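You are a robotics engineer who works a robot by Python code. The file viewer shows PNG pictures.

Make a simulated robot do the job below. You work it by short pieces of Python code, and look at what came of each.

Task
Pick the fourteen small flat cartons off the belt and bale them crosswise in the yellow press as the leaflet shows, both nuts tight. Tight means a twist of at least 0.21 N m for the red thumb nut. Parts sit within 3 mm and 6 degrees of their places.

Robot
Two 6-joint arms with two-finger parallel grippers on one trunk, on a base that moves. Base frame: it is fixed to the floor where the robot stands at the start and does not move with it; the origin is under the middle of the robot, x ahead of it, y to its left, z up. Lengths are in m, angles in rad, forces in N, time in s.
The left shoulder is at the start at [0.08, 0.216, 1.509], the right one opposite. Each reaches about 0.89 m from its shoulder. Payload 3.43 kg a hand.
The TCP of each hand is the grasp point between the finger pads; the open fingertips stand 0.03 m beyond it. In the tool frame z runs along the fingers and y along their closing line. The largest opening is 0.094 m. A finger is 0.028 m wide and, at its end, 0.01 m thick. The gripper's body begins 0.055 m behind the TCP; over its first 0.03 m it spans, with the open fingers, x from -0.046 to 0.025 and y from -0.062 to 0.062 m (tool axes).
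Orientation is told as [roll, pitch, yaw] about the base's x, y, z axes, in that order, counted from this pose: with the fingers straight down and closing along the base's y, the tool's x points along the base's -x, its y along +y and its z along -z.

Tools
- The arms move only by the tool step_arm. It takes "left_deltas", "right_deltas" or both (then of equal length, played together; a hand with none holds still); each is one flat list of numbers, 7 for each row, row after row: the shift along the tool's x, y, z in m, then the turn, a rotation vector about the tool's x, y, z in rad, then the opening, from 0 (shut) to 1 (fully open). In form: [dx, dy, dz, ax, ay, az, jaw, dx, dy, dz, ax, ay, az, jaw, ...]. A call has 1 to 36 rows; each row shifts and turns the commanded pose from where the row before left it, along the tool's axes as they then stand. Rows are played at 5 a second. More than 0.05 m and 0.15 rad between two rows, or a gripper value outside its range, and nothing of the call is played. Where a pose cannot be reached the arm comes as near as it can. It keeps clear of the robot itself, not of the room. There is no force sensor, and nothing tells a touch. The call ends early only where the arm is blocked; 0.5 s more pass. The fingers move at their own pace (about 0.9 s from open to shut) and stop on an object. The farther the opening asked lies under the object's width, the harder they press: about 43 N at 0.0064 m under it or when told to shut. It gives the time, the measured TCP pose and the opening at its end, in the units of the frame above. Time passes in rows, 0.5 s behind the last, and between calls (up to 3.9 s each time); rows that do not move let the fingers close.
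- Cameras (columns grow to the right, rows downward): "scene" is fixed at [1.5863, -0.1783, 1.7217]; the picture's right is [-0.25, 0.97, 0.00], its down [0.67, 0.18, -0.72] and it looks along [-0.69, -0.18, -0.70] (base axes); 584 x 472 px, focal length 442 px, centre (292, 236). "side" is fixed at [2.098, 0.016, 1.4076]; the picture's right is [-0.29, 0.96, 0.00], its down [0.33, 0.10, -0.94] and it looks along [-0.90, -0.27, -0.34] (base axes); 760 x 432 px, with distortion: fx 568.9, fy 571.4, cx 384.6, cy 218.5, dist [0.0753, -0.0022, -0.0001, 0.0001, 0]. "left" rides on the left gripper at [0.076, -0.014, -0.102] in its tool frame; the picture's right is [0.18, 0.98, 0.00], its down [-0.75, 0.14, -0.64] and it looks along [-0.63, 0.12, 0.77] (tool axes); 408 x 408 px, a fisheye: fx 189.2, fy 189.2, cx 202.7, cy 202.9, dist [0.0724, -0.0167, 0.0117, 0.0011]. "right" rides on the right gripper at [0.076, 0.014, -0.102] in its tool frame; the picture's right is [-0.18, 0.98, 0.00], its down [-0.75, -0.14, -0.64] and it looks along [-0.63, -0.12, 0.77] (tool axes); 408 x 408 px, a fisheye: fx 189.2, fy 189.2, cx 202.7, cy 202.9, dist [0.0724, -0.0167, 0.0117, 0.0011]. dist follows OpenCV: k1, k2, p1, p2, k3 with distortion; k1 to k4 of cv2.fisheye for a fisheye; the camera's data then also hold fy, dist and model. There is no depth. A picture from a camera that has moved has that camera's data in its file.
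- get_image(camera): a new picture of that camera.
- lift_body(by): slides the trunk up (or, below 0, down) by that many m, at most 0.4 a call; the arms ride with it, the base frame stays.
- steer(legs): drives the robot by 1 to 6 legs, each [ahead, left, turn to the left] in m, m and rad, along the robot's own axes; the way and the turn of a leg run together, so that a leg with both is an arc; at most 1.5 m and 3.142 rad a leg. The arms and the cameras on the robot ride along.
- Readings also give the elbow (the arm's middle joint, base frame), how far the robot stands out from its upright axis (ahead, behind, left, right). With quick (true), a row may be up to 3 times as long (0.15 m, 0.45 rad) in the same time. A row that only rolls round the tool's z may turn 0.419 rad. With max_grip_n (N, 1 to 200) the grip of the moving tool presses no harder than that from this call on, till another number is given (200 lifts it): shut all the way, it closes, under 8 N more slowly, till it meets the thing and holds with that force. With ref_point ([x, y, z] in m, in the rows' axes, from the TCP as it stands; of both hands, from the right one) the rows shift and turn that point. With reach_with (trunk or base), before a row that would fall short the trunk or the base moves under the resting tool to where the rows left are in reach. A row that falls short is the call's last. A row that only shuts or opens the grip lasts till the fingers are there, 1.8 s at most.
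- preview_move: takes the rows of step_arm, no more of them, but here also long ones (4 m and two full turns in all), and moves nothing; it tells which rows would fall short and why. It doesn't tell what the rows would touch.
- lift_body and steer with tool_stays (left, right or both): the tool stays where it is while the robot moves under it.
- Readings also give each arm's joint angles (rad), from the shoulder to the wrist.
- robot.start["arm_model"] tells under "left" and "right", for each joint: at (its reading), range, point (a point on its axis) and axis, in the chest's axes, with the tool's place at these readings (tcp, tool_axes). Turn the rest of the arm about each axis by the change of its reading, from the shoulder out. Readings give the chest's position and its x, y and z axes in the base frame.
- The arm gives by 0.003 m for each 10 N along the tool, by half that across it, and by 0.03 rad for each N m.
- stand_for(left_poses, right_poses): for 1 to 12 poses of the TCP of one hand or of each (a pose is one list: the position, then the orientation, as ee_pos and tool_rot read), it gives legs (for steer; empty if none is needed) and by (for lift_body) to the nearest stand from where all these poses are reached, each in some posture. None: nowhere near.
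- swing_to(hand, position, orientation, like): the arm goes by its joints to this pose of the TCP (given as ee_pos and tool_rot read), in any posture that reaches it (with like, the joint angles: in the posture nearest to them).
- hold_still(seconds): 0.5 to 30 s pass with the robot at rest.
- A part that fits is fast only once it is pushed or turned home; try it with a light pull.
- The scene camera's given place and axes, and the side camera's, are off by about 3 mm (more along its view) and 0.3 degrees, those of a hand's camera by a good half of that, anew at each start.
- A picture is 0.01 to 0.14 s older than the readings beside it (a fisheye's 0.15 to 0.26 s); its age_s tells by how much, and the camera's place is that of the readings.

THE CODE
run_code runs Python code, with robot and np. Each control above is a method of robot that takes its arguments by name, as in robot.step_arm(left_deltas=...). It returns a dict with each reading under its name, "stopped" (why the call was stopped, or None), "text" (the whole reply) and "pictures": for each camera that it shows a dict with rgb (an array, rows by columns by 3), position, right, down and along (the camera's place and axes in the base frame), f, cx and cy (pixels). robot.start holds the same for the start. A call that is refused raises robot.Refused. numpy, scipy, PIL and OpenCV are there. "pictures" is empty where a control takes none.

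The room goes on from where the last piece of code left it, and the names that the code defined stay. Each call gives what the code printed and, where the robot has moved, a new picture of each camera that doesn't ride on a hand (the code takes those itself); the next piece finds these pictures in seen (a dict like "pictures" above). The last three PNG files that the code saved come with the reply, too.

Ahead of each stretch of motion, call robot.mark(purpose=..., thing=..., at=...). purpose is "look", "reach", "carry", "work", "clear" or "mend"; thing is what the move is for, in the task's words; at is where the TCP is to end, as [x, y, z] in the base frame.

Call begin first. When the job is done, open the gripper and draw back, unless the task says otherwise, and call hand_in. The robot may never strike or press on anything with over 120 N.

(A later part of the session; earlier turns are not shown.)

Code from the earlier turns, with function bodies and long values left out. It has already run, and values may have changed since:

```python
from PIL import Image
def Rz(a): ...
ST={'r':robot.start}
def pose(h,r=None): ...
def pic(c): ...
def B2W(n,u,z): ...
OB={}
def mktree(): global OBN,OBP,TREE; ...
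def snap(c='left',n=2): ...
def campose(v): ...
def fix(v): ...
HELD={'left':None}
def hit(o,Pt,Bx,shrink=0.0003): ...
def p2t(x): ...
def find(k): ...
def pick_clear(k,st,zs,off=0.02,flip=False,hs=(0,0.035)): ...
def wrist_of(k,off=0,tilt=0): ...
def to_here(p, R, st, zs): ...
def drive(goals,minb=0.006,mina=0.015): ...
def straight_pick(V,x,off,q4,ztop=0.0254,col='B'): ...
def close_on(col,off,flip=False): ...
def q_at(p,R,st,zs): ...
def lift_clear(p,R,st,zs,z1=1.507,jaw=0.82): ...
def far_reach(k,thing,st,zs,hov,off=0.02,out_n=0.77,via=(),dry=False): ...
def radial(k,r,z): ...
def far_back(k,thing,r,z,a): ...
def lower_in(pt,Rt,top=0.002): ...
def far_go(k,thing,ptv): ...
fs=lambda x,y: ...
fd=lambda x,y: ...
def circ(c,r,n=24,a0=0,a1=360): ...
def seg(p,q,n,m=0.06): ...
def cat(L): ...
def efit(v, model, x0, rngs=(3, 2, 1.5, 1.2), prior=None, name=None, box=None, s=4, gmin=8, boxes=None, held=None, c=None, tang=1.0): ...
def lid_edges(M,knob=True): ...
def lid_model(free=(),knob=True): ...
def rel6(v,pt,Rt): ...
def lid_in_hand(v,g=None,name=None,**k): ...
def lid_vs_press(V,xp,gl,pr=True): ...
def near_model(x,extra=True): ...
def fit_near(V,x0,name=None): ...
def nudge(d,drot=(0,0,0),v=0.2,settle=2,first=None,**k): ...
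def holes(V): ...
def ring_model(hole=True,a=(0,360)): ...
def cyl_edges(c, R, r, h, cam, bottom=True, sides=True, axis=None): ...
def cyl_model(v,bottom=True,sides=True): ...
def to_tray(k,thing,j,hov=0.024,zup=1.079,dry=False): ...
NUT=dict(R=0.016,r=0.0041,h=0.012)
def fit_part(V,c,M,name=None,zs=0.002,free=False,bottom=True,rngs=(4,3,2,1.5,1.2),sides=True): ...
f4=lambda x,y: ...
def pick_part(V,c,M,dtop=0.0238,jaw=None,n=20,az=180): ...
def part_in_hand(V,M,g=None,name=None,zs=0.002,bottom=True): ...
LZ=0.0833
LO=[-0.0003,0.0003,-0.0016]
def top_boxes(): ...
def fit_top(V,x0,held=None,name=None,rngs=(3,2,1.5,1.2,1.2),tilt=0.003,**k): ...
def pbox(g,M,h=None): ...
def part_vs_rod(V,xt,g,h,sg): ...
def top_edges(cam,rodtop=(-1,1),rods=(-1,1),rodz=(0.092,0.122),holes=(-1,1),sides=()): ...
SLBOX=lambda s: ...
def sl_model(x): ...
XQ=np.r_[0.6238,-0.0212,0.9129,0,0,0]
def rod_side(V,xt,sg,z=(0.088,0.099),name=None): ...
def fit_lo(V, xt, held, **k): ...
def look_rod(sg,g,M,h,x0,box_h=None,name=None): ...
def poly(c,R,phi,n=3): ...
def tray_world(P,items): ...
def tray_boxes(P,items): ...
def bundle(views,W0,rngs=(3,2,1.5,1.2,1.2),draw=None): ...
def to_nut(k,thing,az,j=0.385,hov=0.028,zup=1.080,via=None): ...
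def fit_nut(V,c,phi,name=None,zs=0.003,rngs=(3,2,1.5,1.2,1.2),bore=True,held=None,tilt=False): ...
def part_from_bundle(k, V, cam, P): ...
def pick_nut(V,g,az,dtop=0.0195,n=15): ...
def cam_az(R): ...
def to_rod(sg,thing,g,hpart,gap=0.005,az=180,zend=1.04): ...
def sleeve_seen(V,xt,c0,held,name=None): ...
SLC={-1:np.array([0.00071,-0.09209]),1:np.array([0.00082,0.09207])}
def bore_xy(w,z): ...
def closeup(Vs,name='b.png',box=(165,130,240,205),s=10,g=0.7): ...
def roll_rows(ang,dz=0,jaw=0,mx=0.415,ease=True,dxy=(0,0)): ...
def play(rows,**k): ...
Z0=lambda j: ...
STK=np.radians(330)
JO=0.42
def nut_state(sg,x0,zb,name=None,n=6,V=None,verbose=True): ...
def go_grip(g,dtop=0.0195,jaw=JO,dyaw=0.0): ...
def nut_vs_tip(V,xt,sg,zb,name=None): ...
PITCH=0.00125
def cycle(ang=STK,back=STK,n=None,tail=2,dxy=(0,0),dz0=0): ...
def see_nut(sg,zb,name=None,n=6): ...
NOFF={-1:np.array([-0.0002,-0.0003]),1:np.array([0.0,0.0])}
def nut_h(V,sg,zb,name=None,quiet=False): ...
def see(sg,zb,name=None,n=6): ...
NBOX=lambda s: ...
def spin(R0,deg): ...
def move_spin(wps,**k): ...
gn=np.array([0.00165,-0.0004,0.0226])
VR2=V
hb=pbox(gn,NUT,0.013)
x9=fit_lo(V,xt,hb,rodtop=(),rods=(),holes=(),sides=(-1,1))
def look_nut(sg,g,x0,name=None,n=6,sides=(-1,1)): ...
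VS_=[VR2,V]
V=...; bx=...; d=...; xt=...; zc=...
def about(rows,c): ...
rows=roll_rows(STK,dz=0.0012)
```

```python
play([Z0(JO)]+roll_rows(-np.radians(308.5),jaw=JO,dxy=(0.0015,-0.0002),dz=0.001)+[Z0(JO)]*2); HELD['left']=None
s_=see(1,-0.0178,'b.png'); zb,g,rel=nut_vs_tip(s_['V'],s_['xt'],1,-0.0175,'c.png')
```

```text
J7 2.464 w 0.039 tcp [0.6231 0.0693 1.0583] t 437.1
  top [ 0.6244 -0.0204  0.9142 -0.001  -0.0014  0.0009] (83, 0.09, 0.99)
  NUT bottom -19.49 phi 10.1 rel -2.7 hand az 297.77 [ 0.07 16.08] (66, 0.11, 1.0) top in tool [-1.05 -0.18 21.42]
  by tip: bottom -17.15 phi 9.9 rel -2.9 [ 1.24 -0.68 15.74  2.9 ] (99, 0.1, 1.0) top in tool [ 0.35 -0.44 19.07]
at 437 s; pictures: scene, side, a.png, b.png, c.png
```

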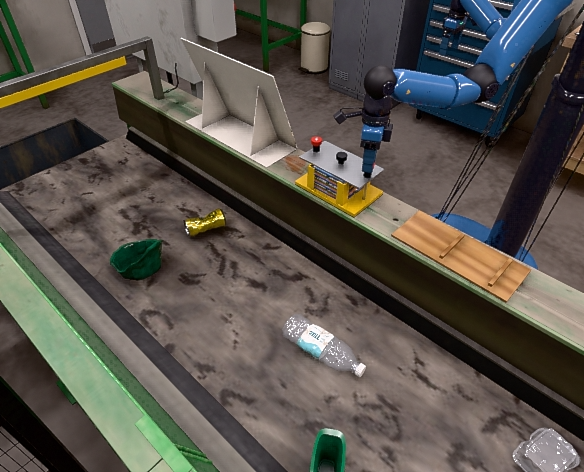

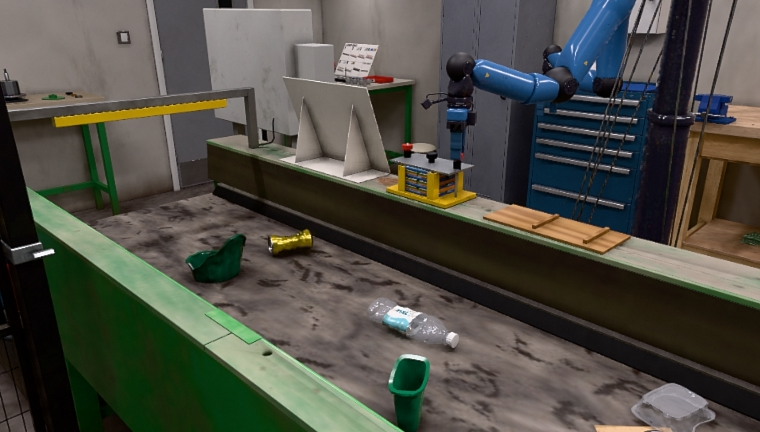

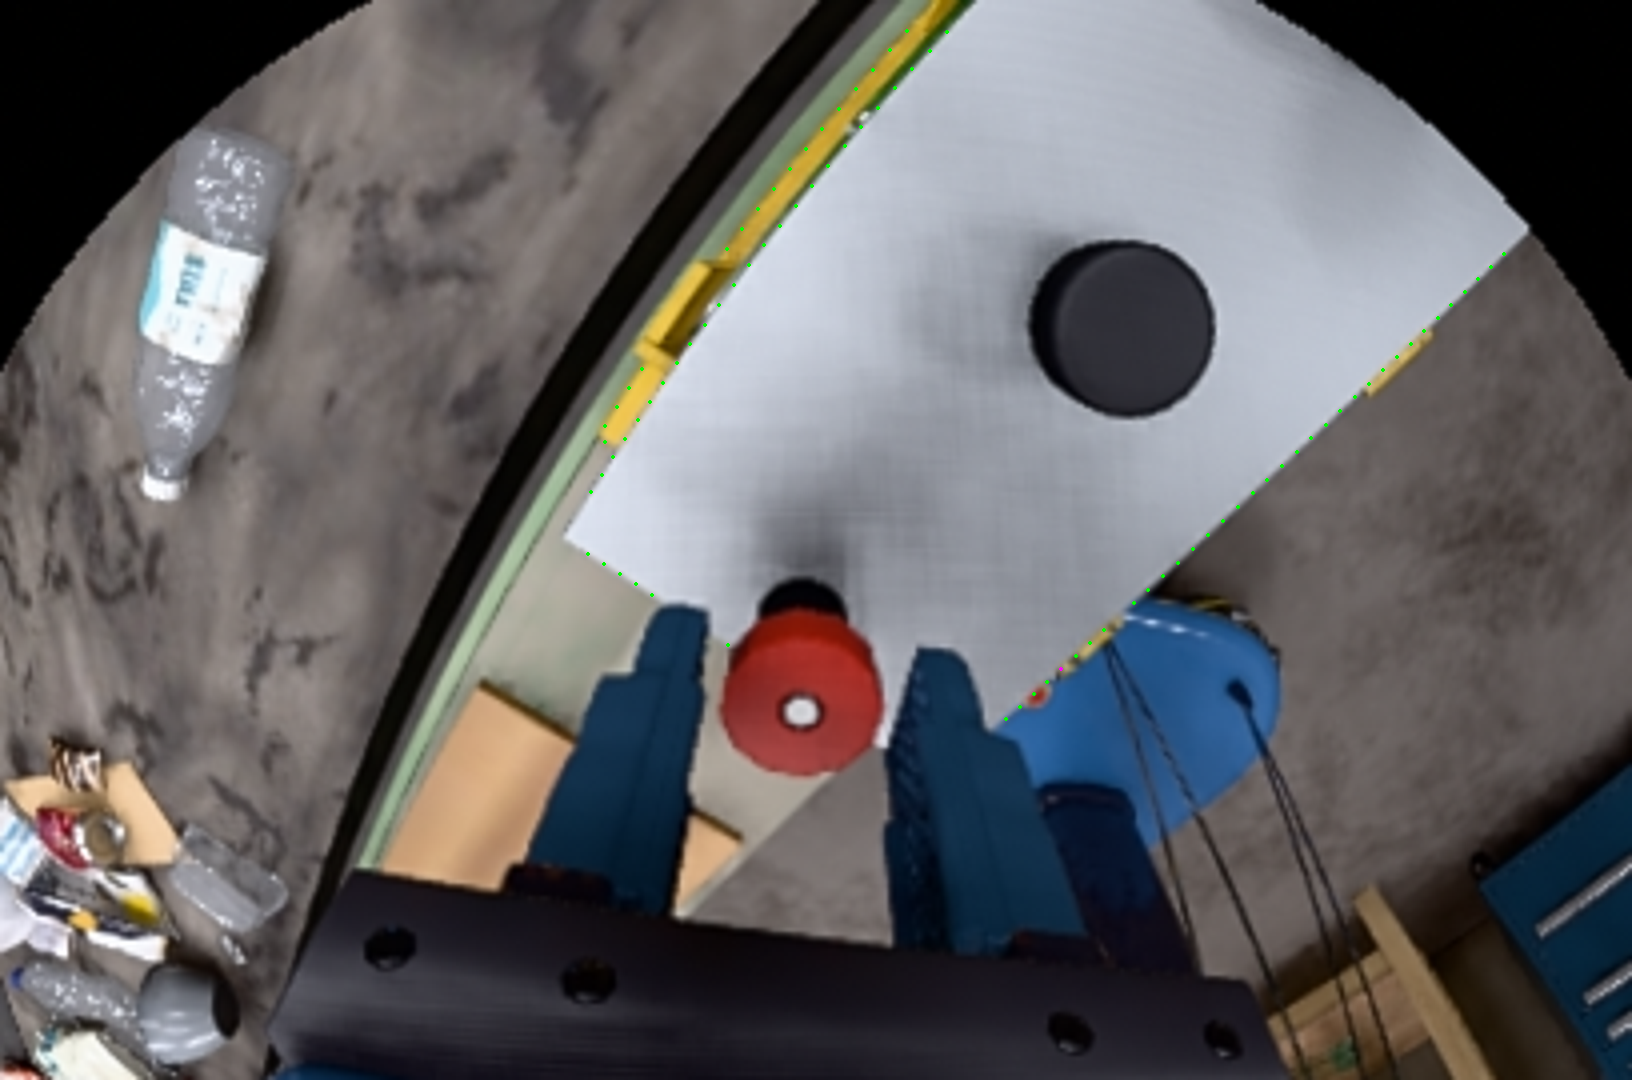

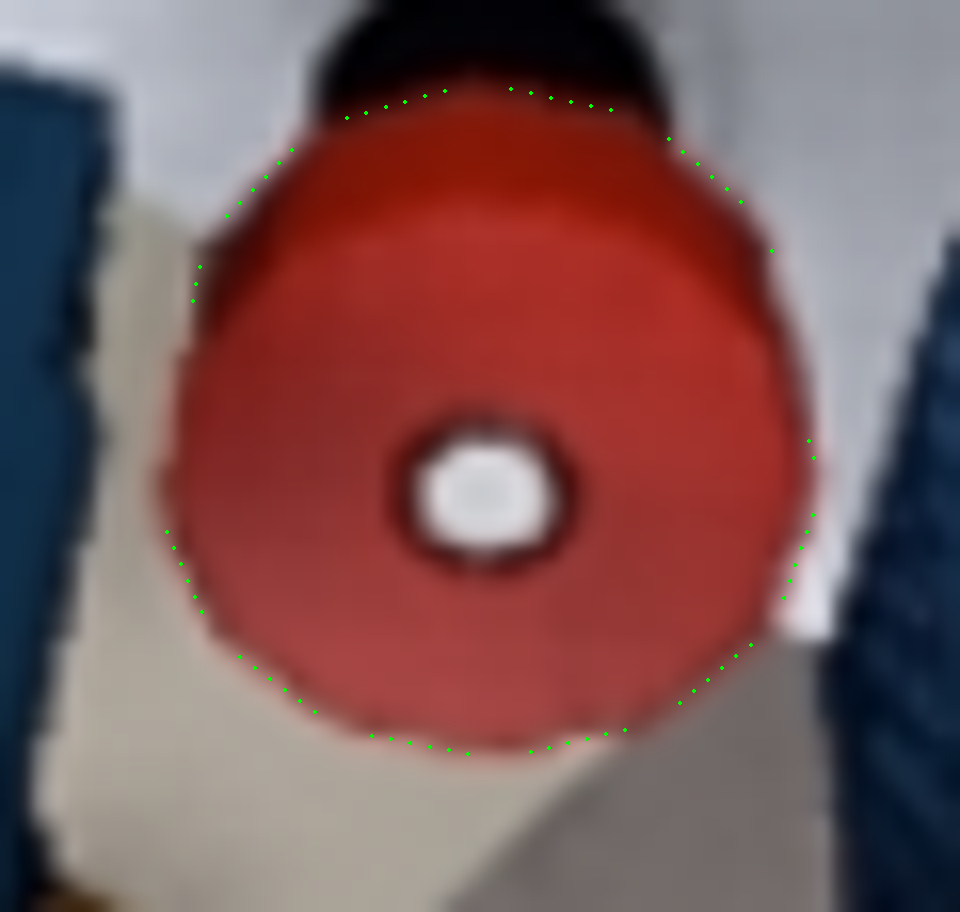

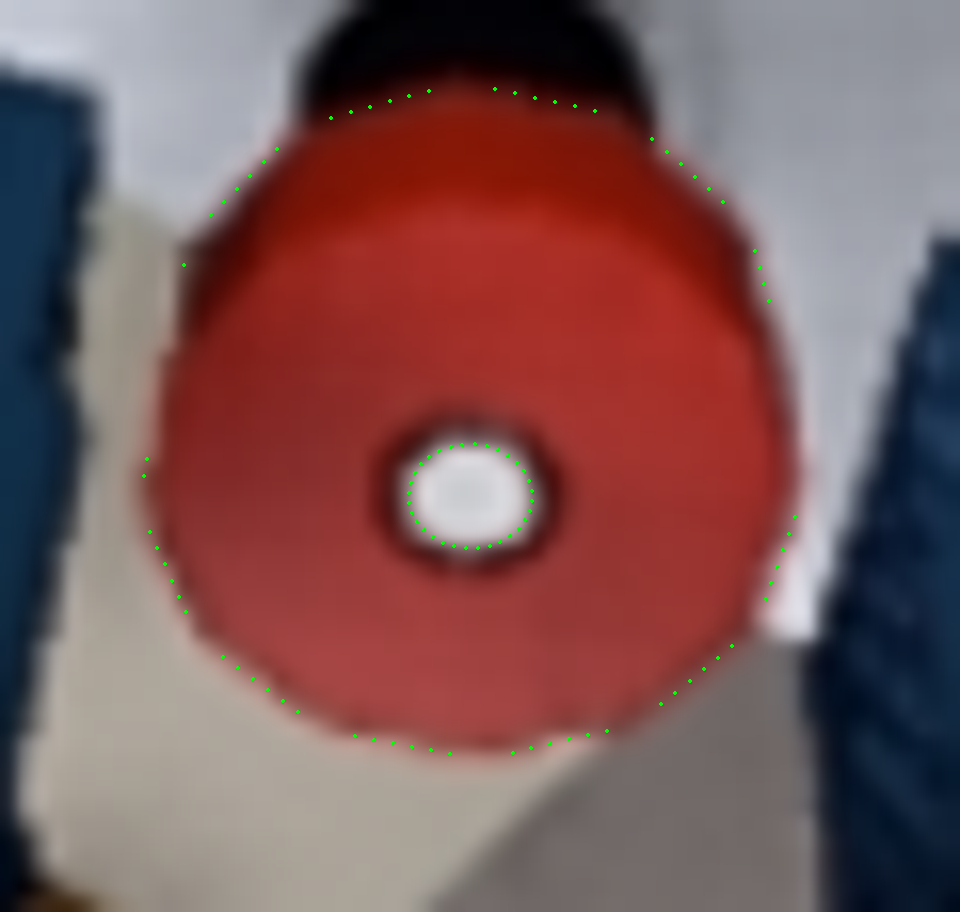

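```python
play([[0,0,0,0,0,0.045,JO],Z0(0),[0,0,0.0008,0,0,0,0]]+roll_rows(5.32,dz=0.0012)+[Z0(0)]*2)
def see2(sg,zb):
    s_=see(sg,zb-0.001*(sg>0),'b.png'); z2,g,rel=nut_vs_tip(s_['V'],s_['xt'],sg,zb,'c.png'); s_['z2']=z2; return s_
NOFF[1]=np.array([0.0006,0.0]); S2=[see2(1,-0.0183)]
for i in range(2):
    if abs(S2[-1]['rel'])>5: break
    cycle(); S2.append(see2(1,-0.0183-0.00125*(i+1)))
closeup([s['V'] for s in S2],'c.png',box=(180,140,222,200),s=12)
```

```text
J7 -2.904 w 0.0302 tcp [0.6236 0.0709 1.0568] t 441.8
  top [ 0.6242 -0.0201  0.9135 -0.     -0.0014 -0.0082] (128, 0.16, 0.99)
  NUT bottom -19.47 phi 6.4 rel 0.6 hand az 350.80 [-0.22 15.83] (48, 0.13, 1.0) top in tool [-1.03 -0.46 20.99]
  by tip: bottom -18.43 phi 5.3 rel -0.5 [ 1.25 -0.29 15.72  2.87] (79, 0.09, 1.0) top in tool [-0.38 -0.5  19.96]
  J7 -2.902 w 0.0301 tcp [0.6221 0.0715 1.0549] t 450.4
  top [ 0.6234 -0.0197  0.9139  0.0003 -0.0034 -0.0109] (130, 0.16, 0.99)
  NUT bottom -20.75 phi 5.0 rel -0.9 hand az 350.96 [-0.12 15.88] (47, 0.12, 1.0) top in tool [-0.35 -0.48 20.22]
  by tip: bottom -19.67 phi 4.7 rel -1.3 [ 1.25 -0.2  15.73  2.94] (81, 0.09, 1.0) top in tool [ 0.3  -0.5  19.14]
  J7 -2.901 w 0.031 tcp [0.6229 0.0712 1.0511] t 459.6
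  top [ 0.6245 -0.0205  0.9147 -0.0005 -0.0011  0.002 ] (130, 0.15, 1.0)
  NUT bottom -21.86 phi 5.8 rel 0.4 hand az 350.44 [-0.2  15.83] (51, 0.11, 1.0) top in tool [-0.28 -0.4  18.85]
  by tip: bottom -20.77 phi 5.8 rel 0.3 [ 1.27 -0.22 15.68  2.88] (83, 0.09, 1.0) top in tool [ 0.39 -0.49 17.77]
at 460 s; pictures: scene, side, a.png, b.png, c.png
```

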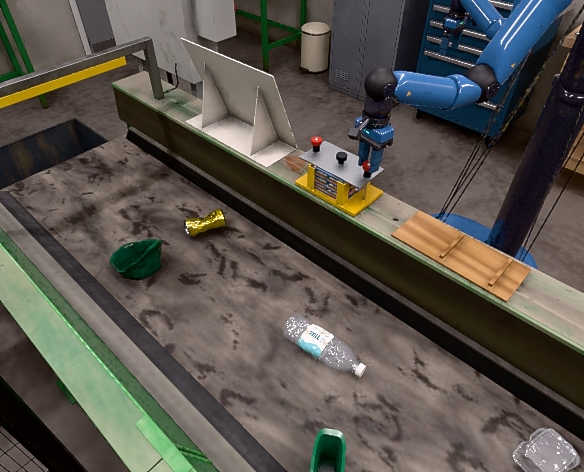

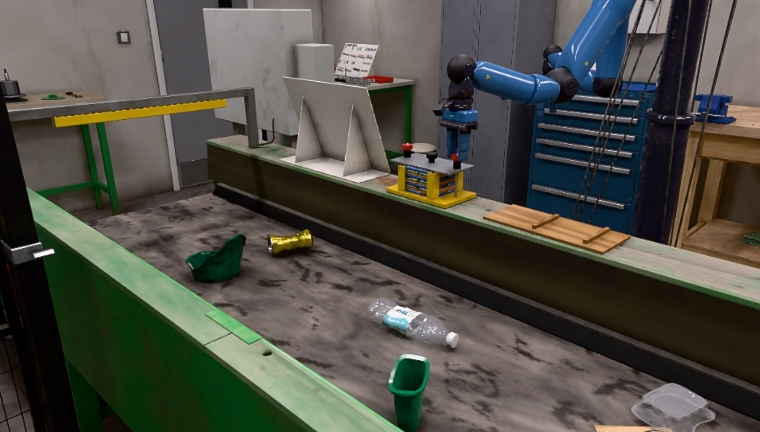

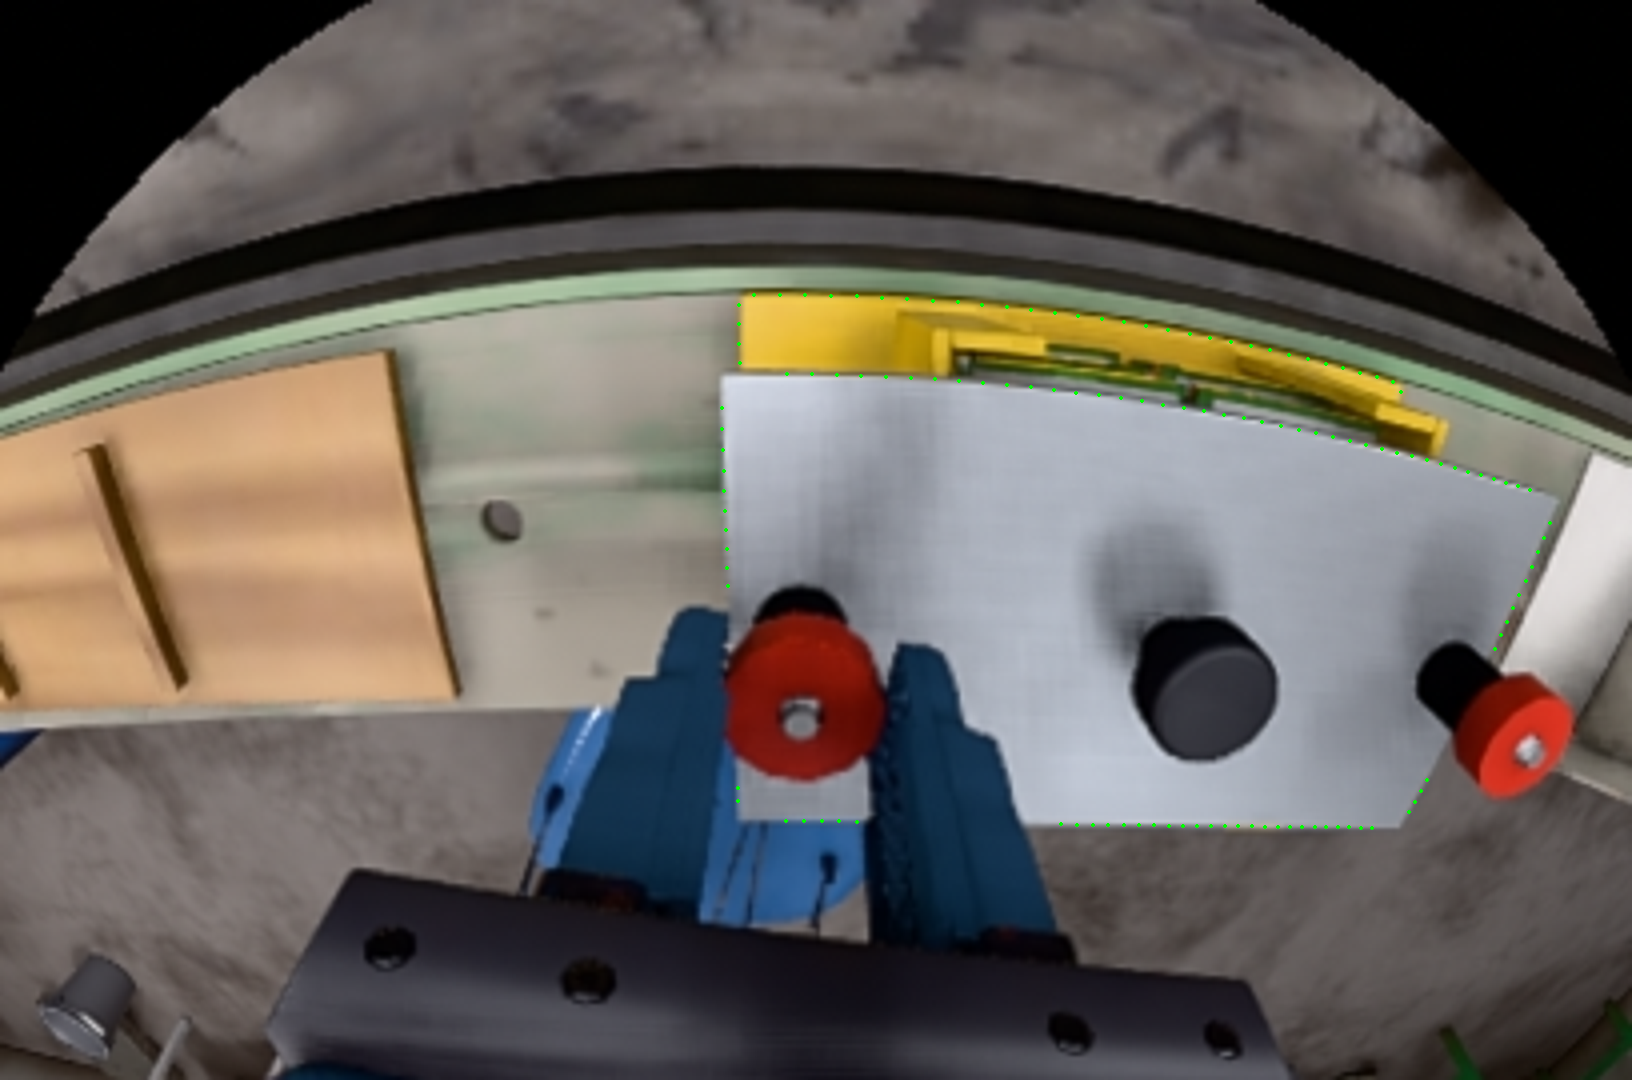

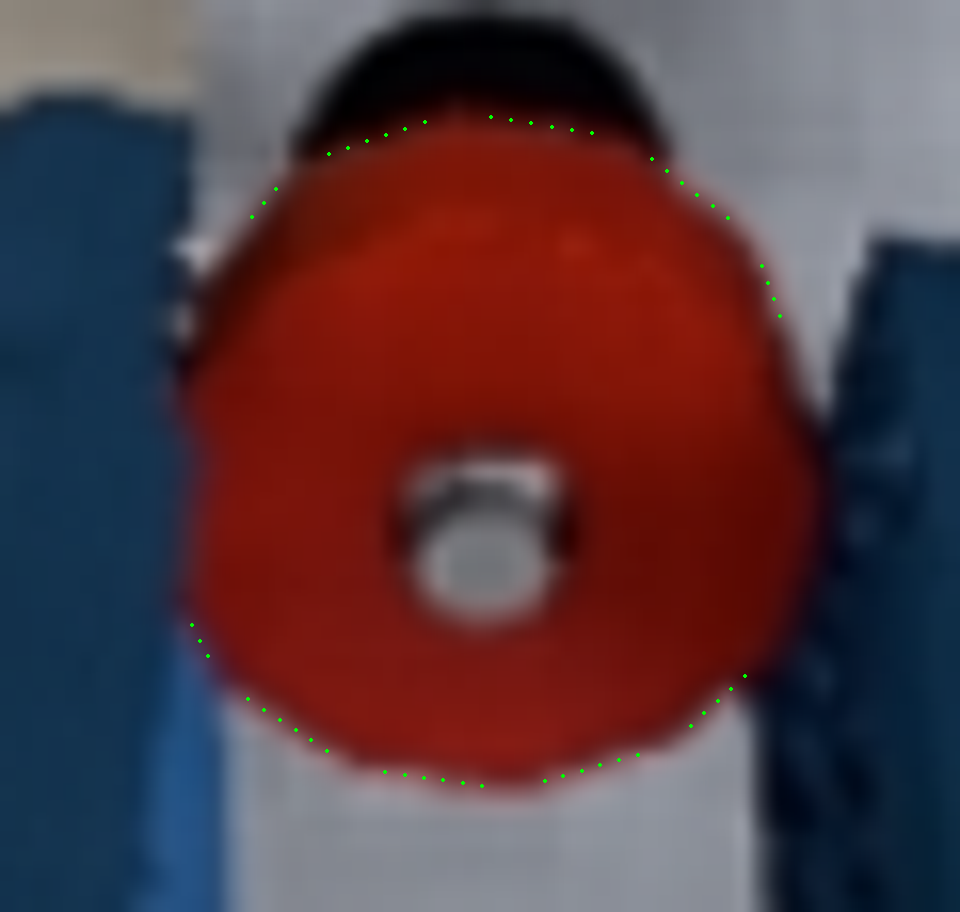

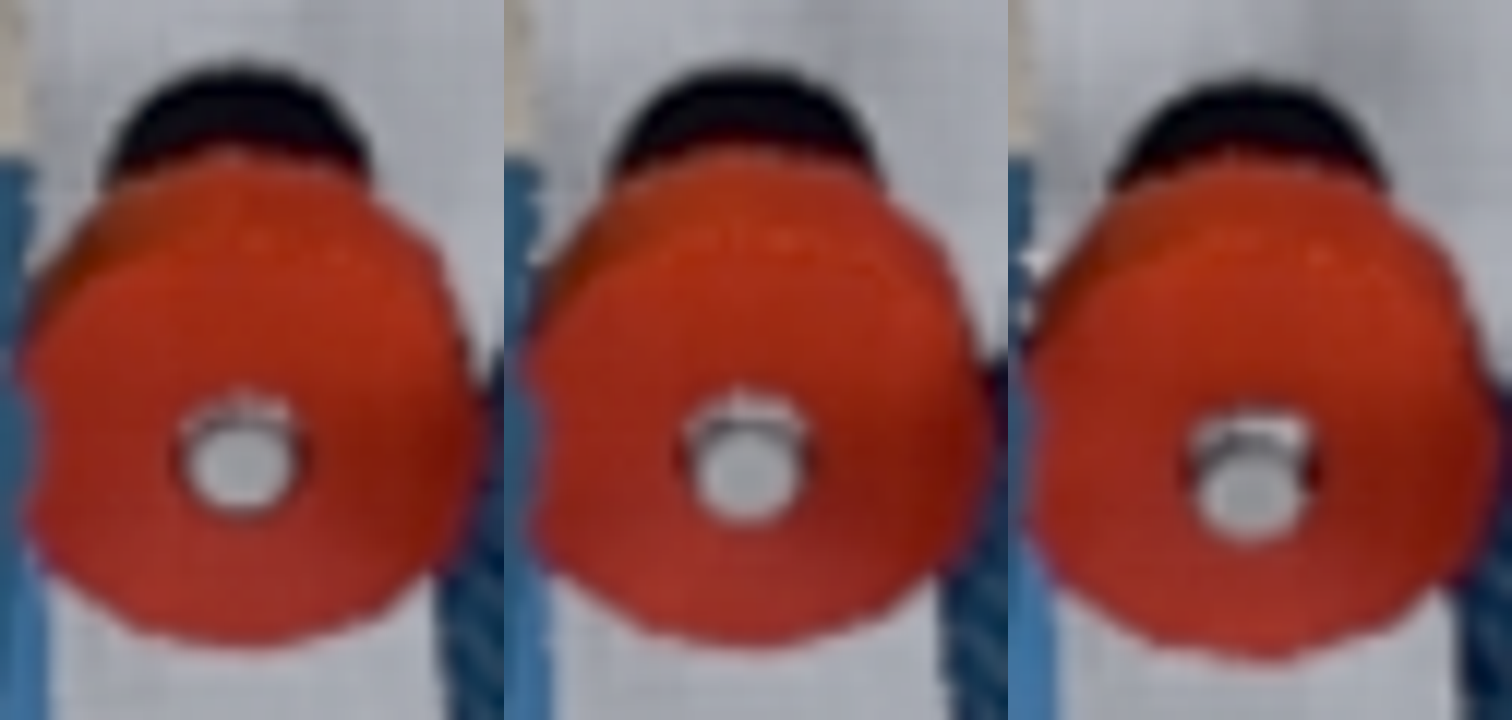

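```python
J7C=[-2.901]   # commanded wrist angle
def lidtilt(s_):
    V=s_['V']; tp,tR=campose(V); cpos=fix(V)['position']; R,o=p2t(s_['xt'])
    x,q=efit(V,lid_model(knob=False),np.r_[s_['xt'][:3]+[LO[0],LO[1],LZ],s_['xt'][3:5],s_['xt'][5]+LO[2]],rngs=(2,1.5,1.2),tang=0.5,held=pbox(s_['g'],NUT,0.013),boxes=lambda x,W,c:hit((c-o)@R,(W-o)@R,top_boxes()))
    print('  lid tilt mrad',(x[3:5]*1e3).round(1),'top %.1f'%(x[2]*1e3),q)
def turn(ang,n=None,pre=(),tail=3,mx=0.415,feed=True):
    rows=list(pre)+roll_rows(ang,dz=PITCH*ang/2/np.pi if feed else 0,mx=mx)+[Z0(0)]*tail
    r=play(rows,**({'max_grip_n':n} if n else {})); J7C[0]-=sum(w[5] for w in rows); lag=r['left_joint angles'][6]-J7C[0]; print('  wrist gives %.3f rad -> %.2f N m'%(lag,lag/0.03)); return lag
def rewind(back=STK,dxy=(0,0),dz=0): return [Z0(JO)]+roll_rows(-back,jaw=JO,dxy=dxy,dz=dz)+[Z0(JO),Z0(0)]
zb=-0.0208; S3=[]
lag=turn(STK/2,pre=rewind()); zb-=0.00057; S3.append(see2(1,zb))
if lag<0.006 and abs(S3[-1]['rel'])<4:
    lag=turn(STK/2); zb-=0.00057; S3.append(see2(1,zb))
lidtilt(S3[-1])
```

```text
J7 -0.03 w 0.0302 tcp [0.6226 0.0707 1.0544] t 467.0
  wrist gives -0.009 rad -> -0.29 N m
  top [ 0.6231 -0.0203  0.9128 -0.0065 -0.012  -0.0008] (120, 0.13, 1.0)
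  NUT bottom -20.29 phi 19.3 rel -0.7 hand az 154.95 [ 0.19 15.72] (49, 0.13, 1.0) top in tool [ 0.11 -0.46 19.76]
  by tip: bottom -21.67 phi 19.3 rel -0.7 [ 1.33 -0.4  15.92  2.93] (81, 0.12, 1.0) top in tool [-0.71 -0.33 21.12]
  J7 -2.901 w 0.0302 tcp [0.623  0.0713 1.0543] t 469.8
  wrist gives 0.000 rad -> 0.00 N m
  top [ 0.6238 -0.0203  0.9132 -0.0001 -0.0022 -0.0011] (130, 0.13, 1.0)
  NUT bottom -22.94 phi 3.5 rel -1.9 hand az 350.33 [-0.14 15.86] (47, 0.11, 0.98) top in tool [-0.46 -0.39 20.5 ]
  by tip: bottom -22.03 phi 3.8 rel -1.5 [ 1.15 -0.1  15.72  2.87] (81, 0.1, 1.0) top in tool [ 0.07 -0.52 19.59]
  lid tilt mrad [-1.2  0. ] top 996.3 (95, 0.13, 1.0)
at 470 s; pictures: scene, side, a.png, b.png, c.png
```

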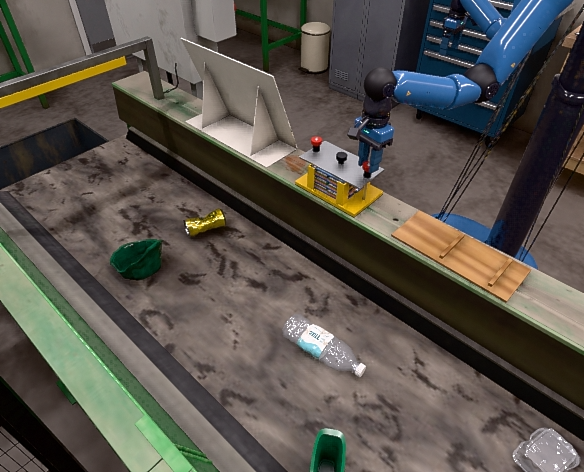

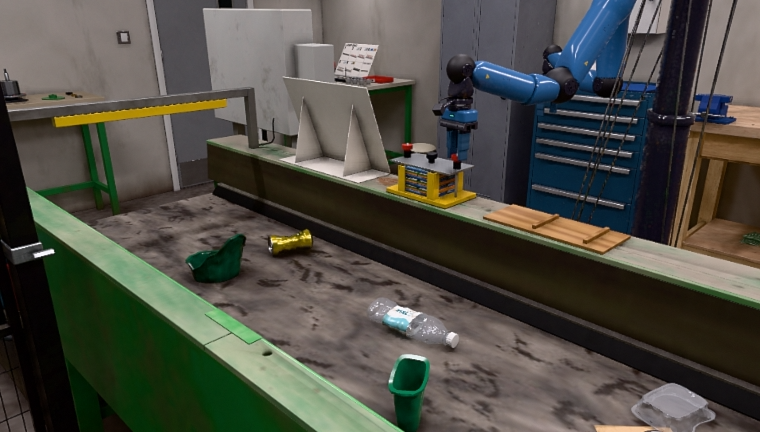

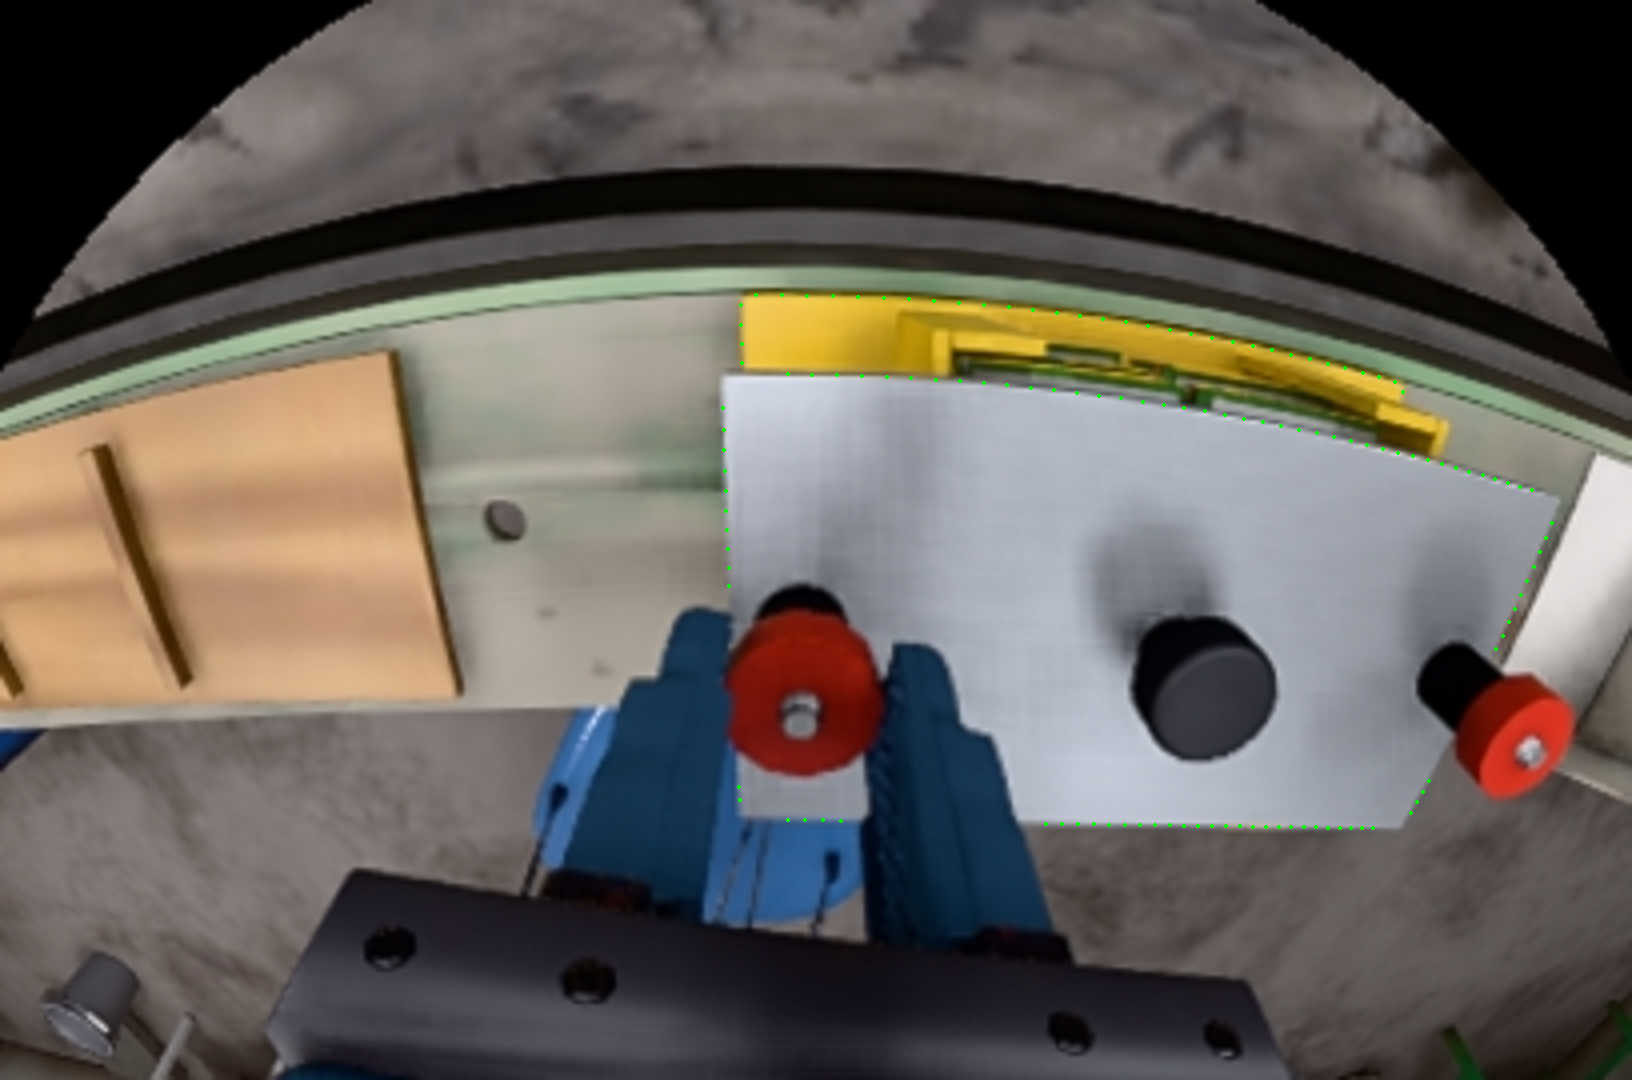

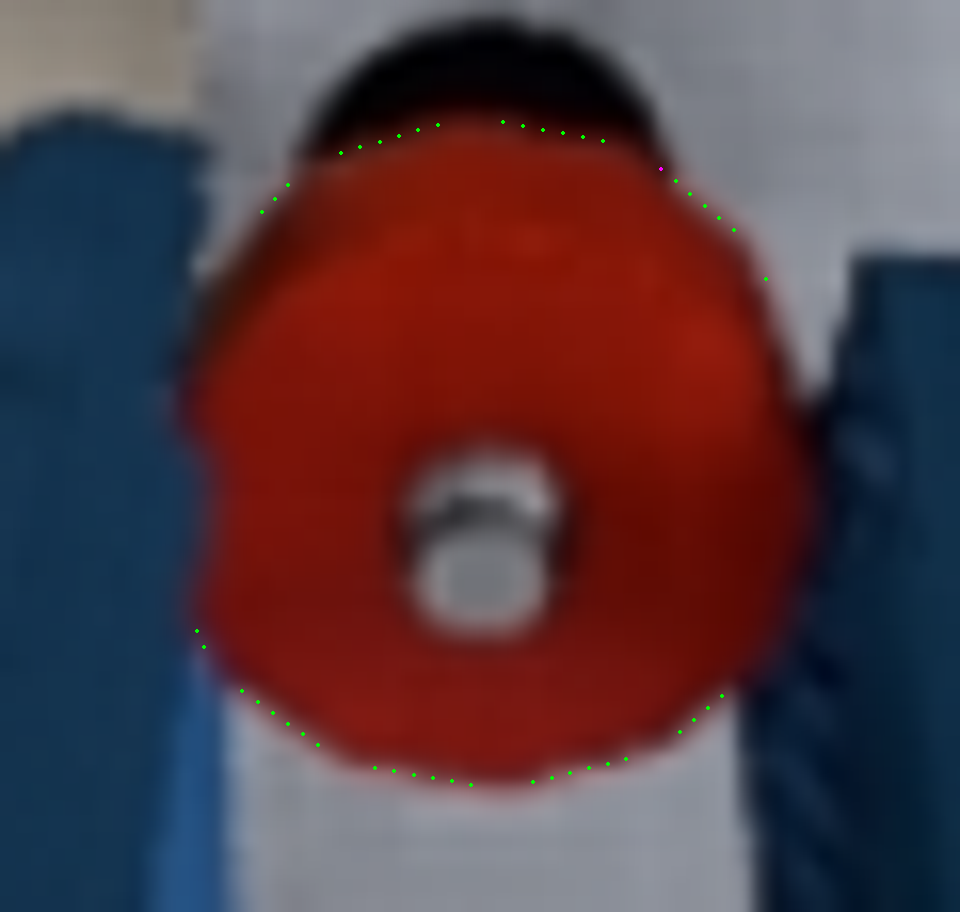

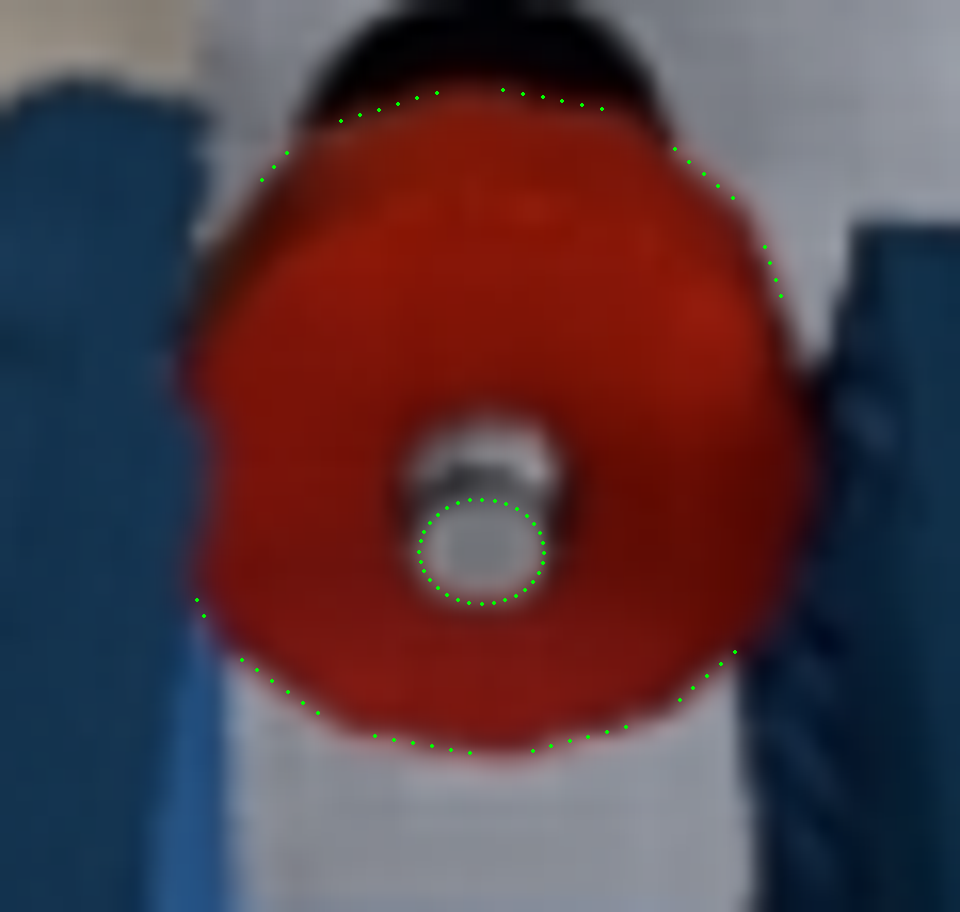

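```python
import inspect
s_=see2(1,-0.022); lidtilt(s_)
print(ST['r']['left_joint angles'], ST['r']['left_gripper_width'])
Image.fromarray(s_['V']['rgb']).resize((1020,1020),Image.BICUBIC).save('a.png')
S_before=s_
```

```text
top [ 0.6238 -0.0203  0.9132 -0.0001 -0.0022 -0.0011] (130, 0.13, 1.0)
  NUT bottom -22.95 phi 3.7 rel -1.6 hand az 350.33 [-0.13 15.86] (46, 0.11, 0.98) top in tool [-0.46 -0.4  20.5 ]
  by tip: bottom -22.03 phi 3.8 rel -1.5 [ 1.14 -0.11 15.72  2.87] (81, 0.1, 1.0) top in tool [ 0.07 -0.52 19.59]
  lid tilt mrad [-1.1  0.1] top 996.3 (95, 0.13, 1.0)
[0.637, 0.464, 0.0, 1.403, -0.003, -1.868, -2.901] 0.0302
at 470 s; pictures: b.png, c.png, a.png
```

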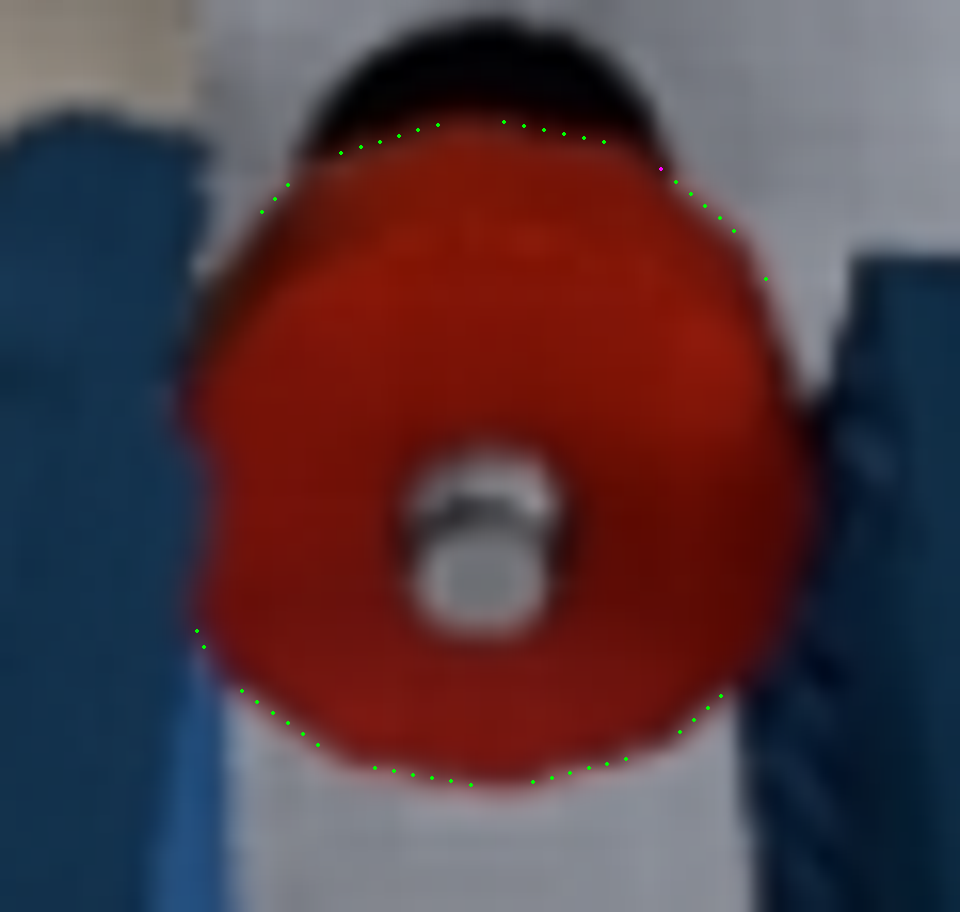

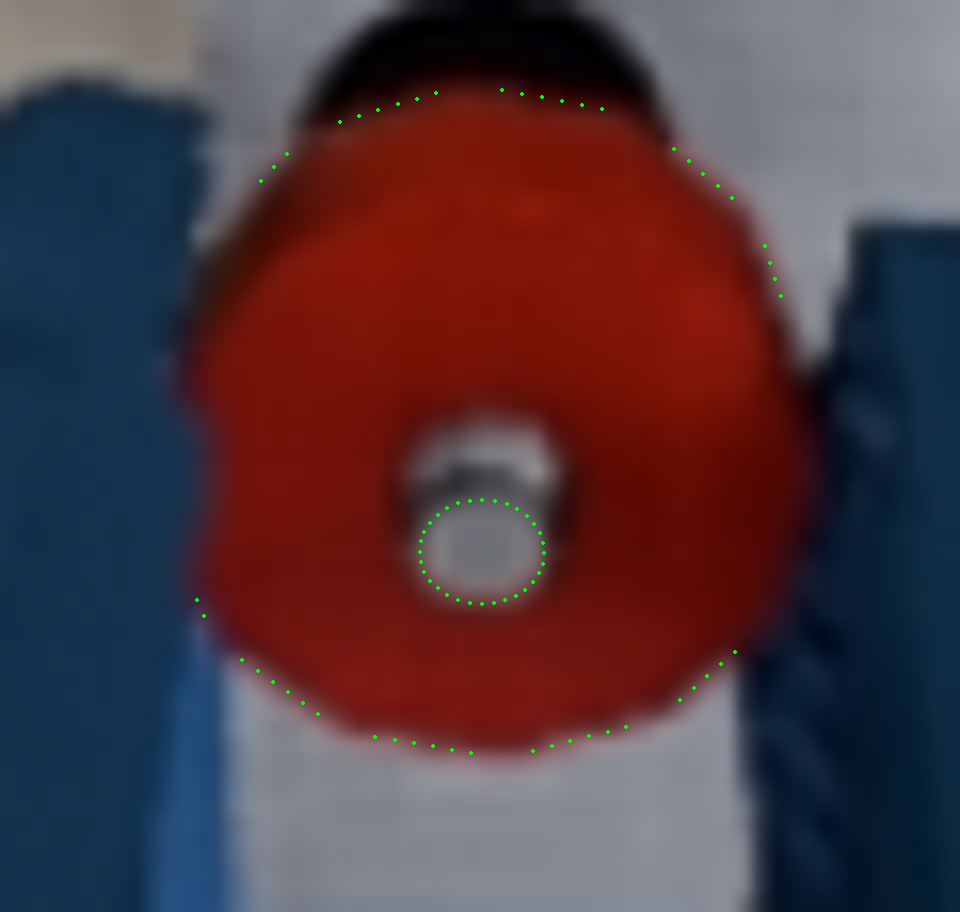

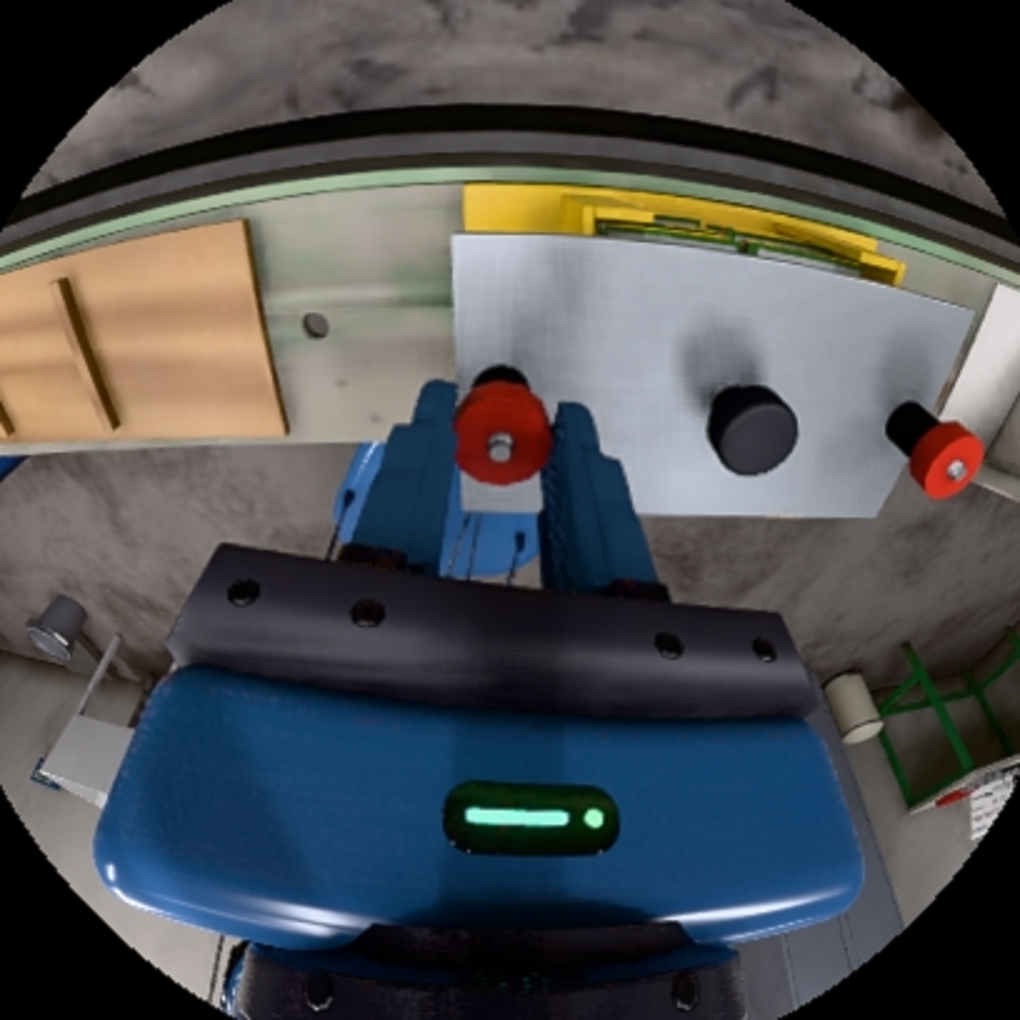

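```python
robot.mark(purpose='work',thing='second red thumb nut',at=list(map(float,pose('left')[0])))
turn(np.radians(120),n=15,pre=rewind())
s_=see2(1,-0.0224); lidtilt(s_)
Image.fromarray(s_['V']['rgb']).resize((1020,1020),Image.BICUBIC).save('a.png')
```

```text
J7 0.764 w 0.0313 tcp [0.6223 0.0708 1.0519] t 477.2
  wrist gives -0.000 rad -> -0.01 N m
  top [ 0.6252 -0.0207  0.913  -0.001  -0.0156 -0.0009] (108, 0.12, 0.99)
  NUT bottom -21.35 phi 11.8 rel 6.4 hand az 200.43 [ 0.46 15.81] (49, 0.13, 1.0) top in tool [-0.16 -0.33 18.25]
  by tip: bottom -22.45 phi 11.7 rel 6.3 [ 1.42 -0.12 15.96  2.86] (80, 0.1, 1.0) top in tool [-0.82 -0.29 19.33]
  lid tilt mrad [-11.8 -25.9] top 995.5 (76, 0.11, 1.0)
at 477 s; pictures: scene, side, b.png, c.png, a.png
```

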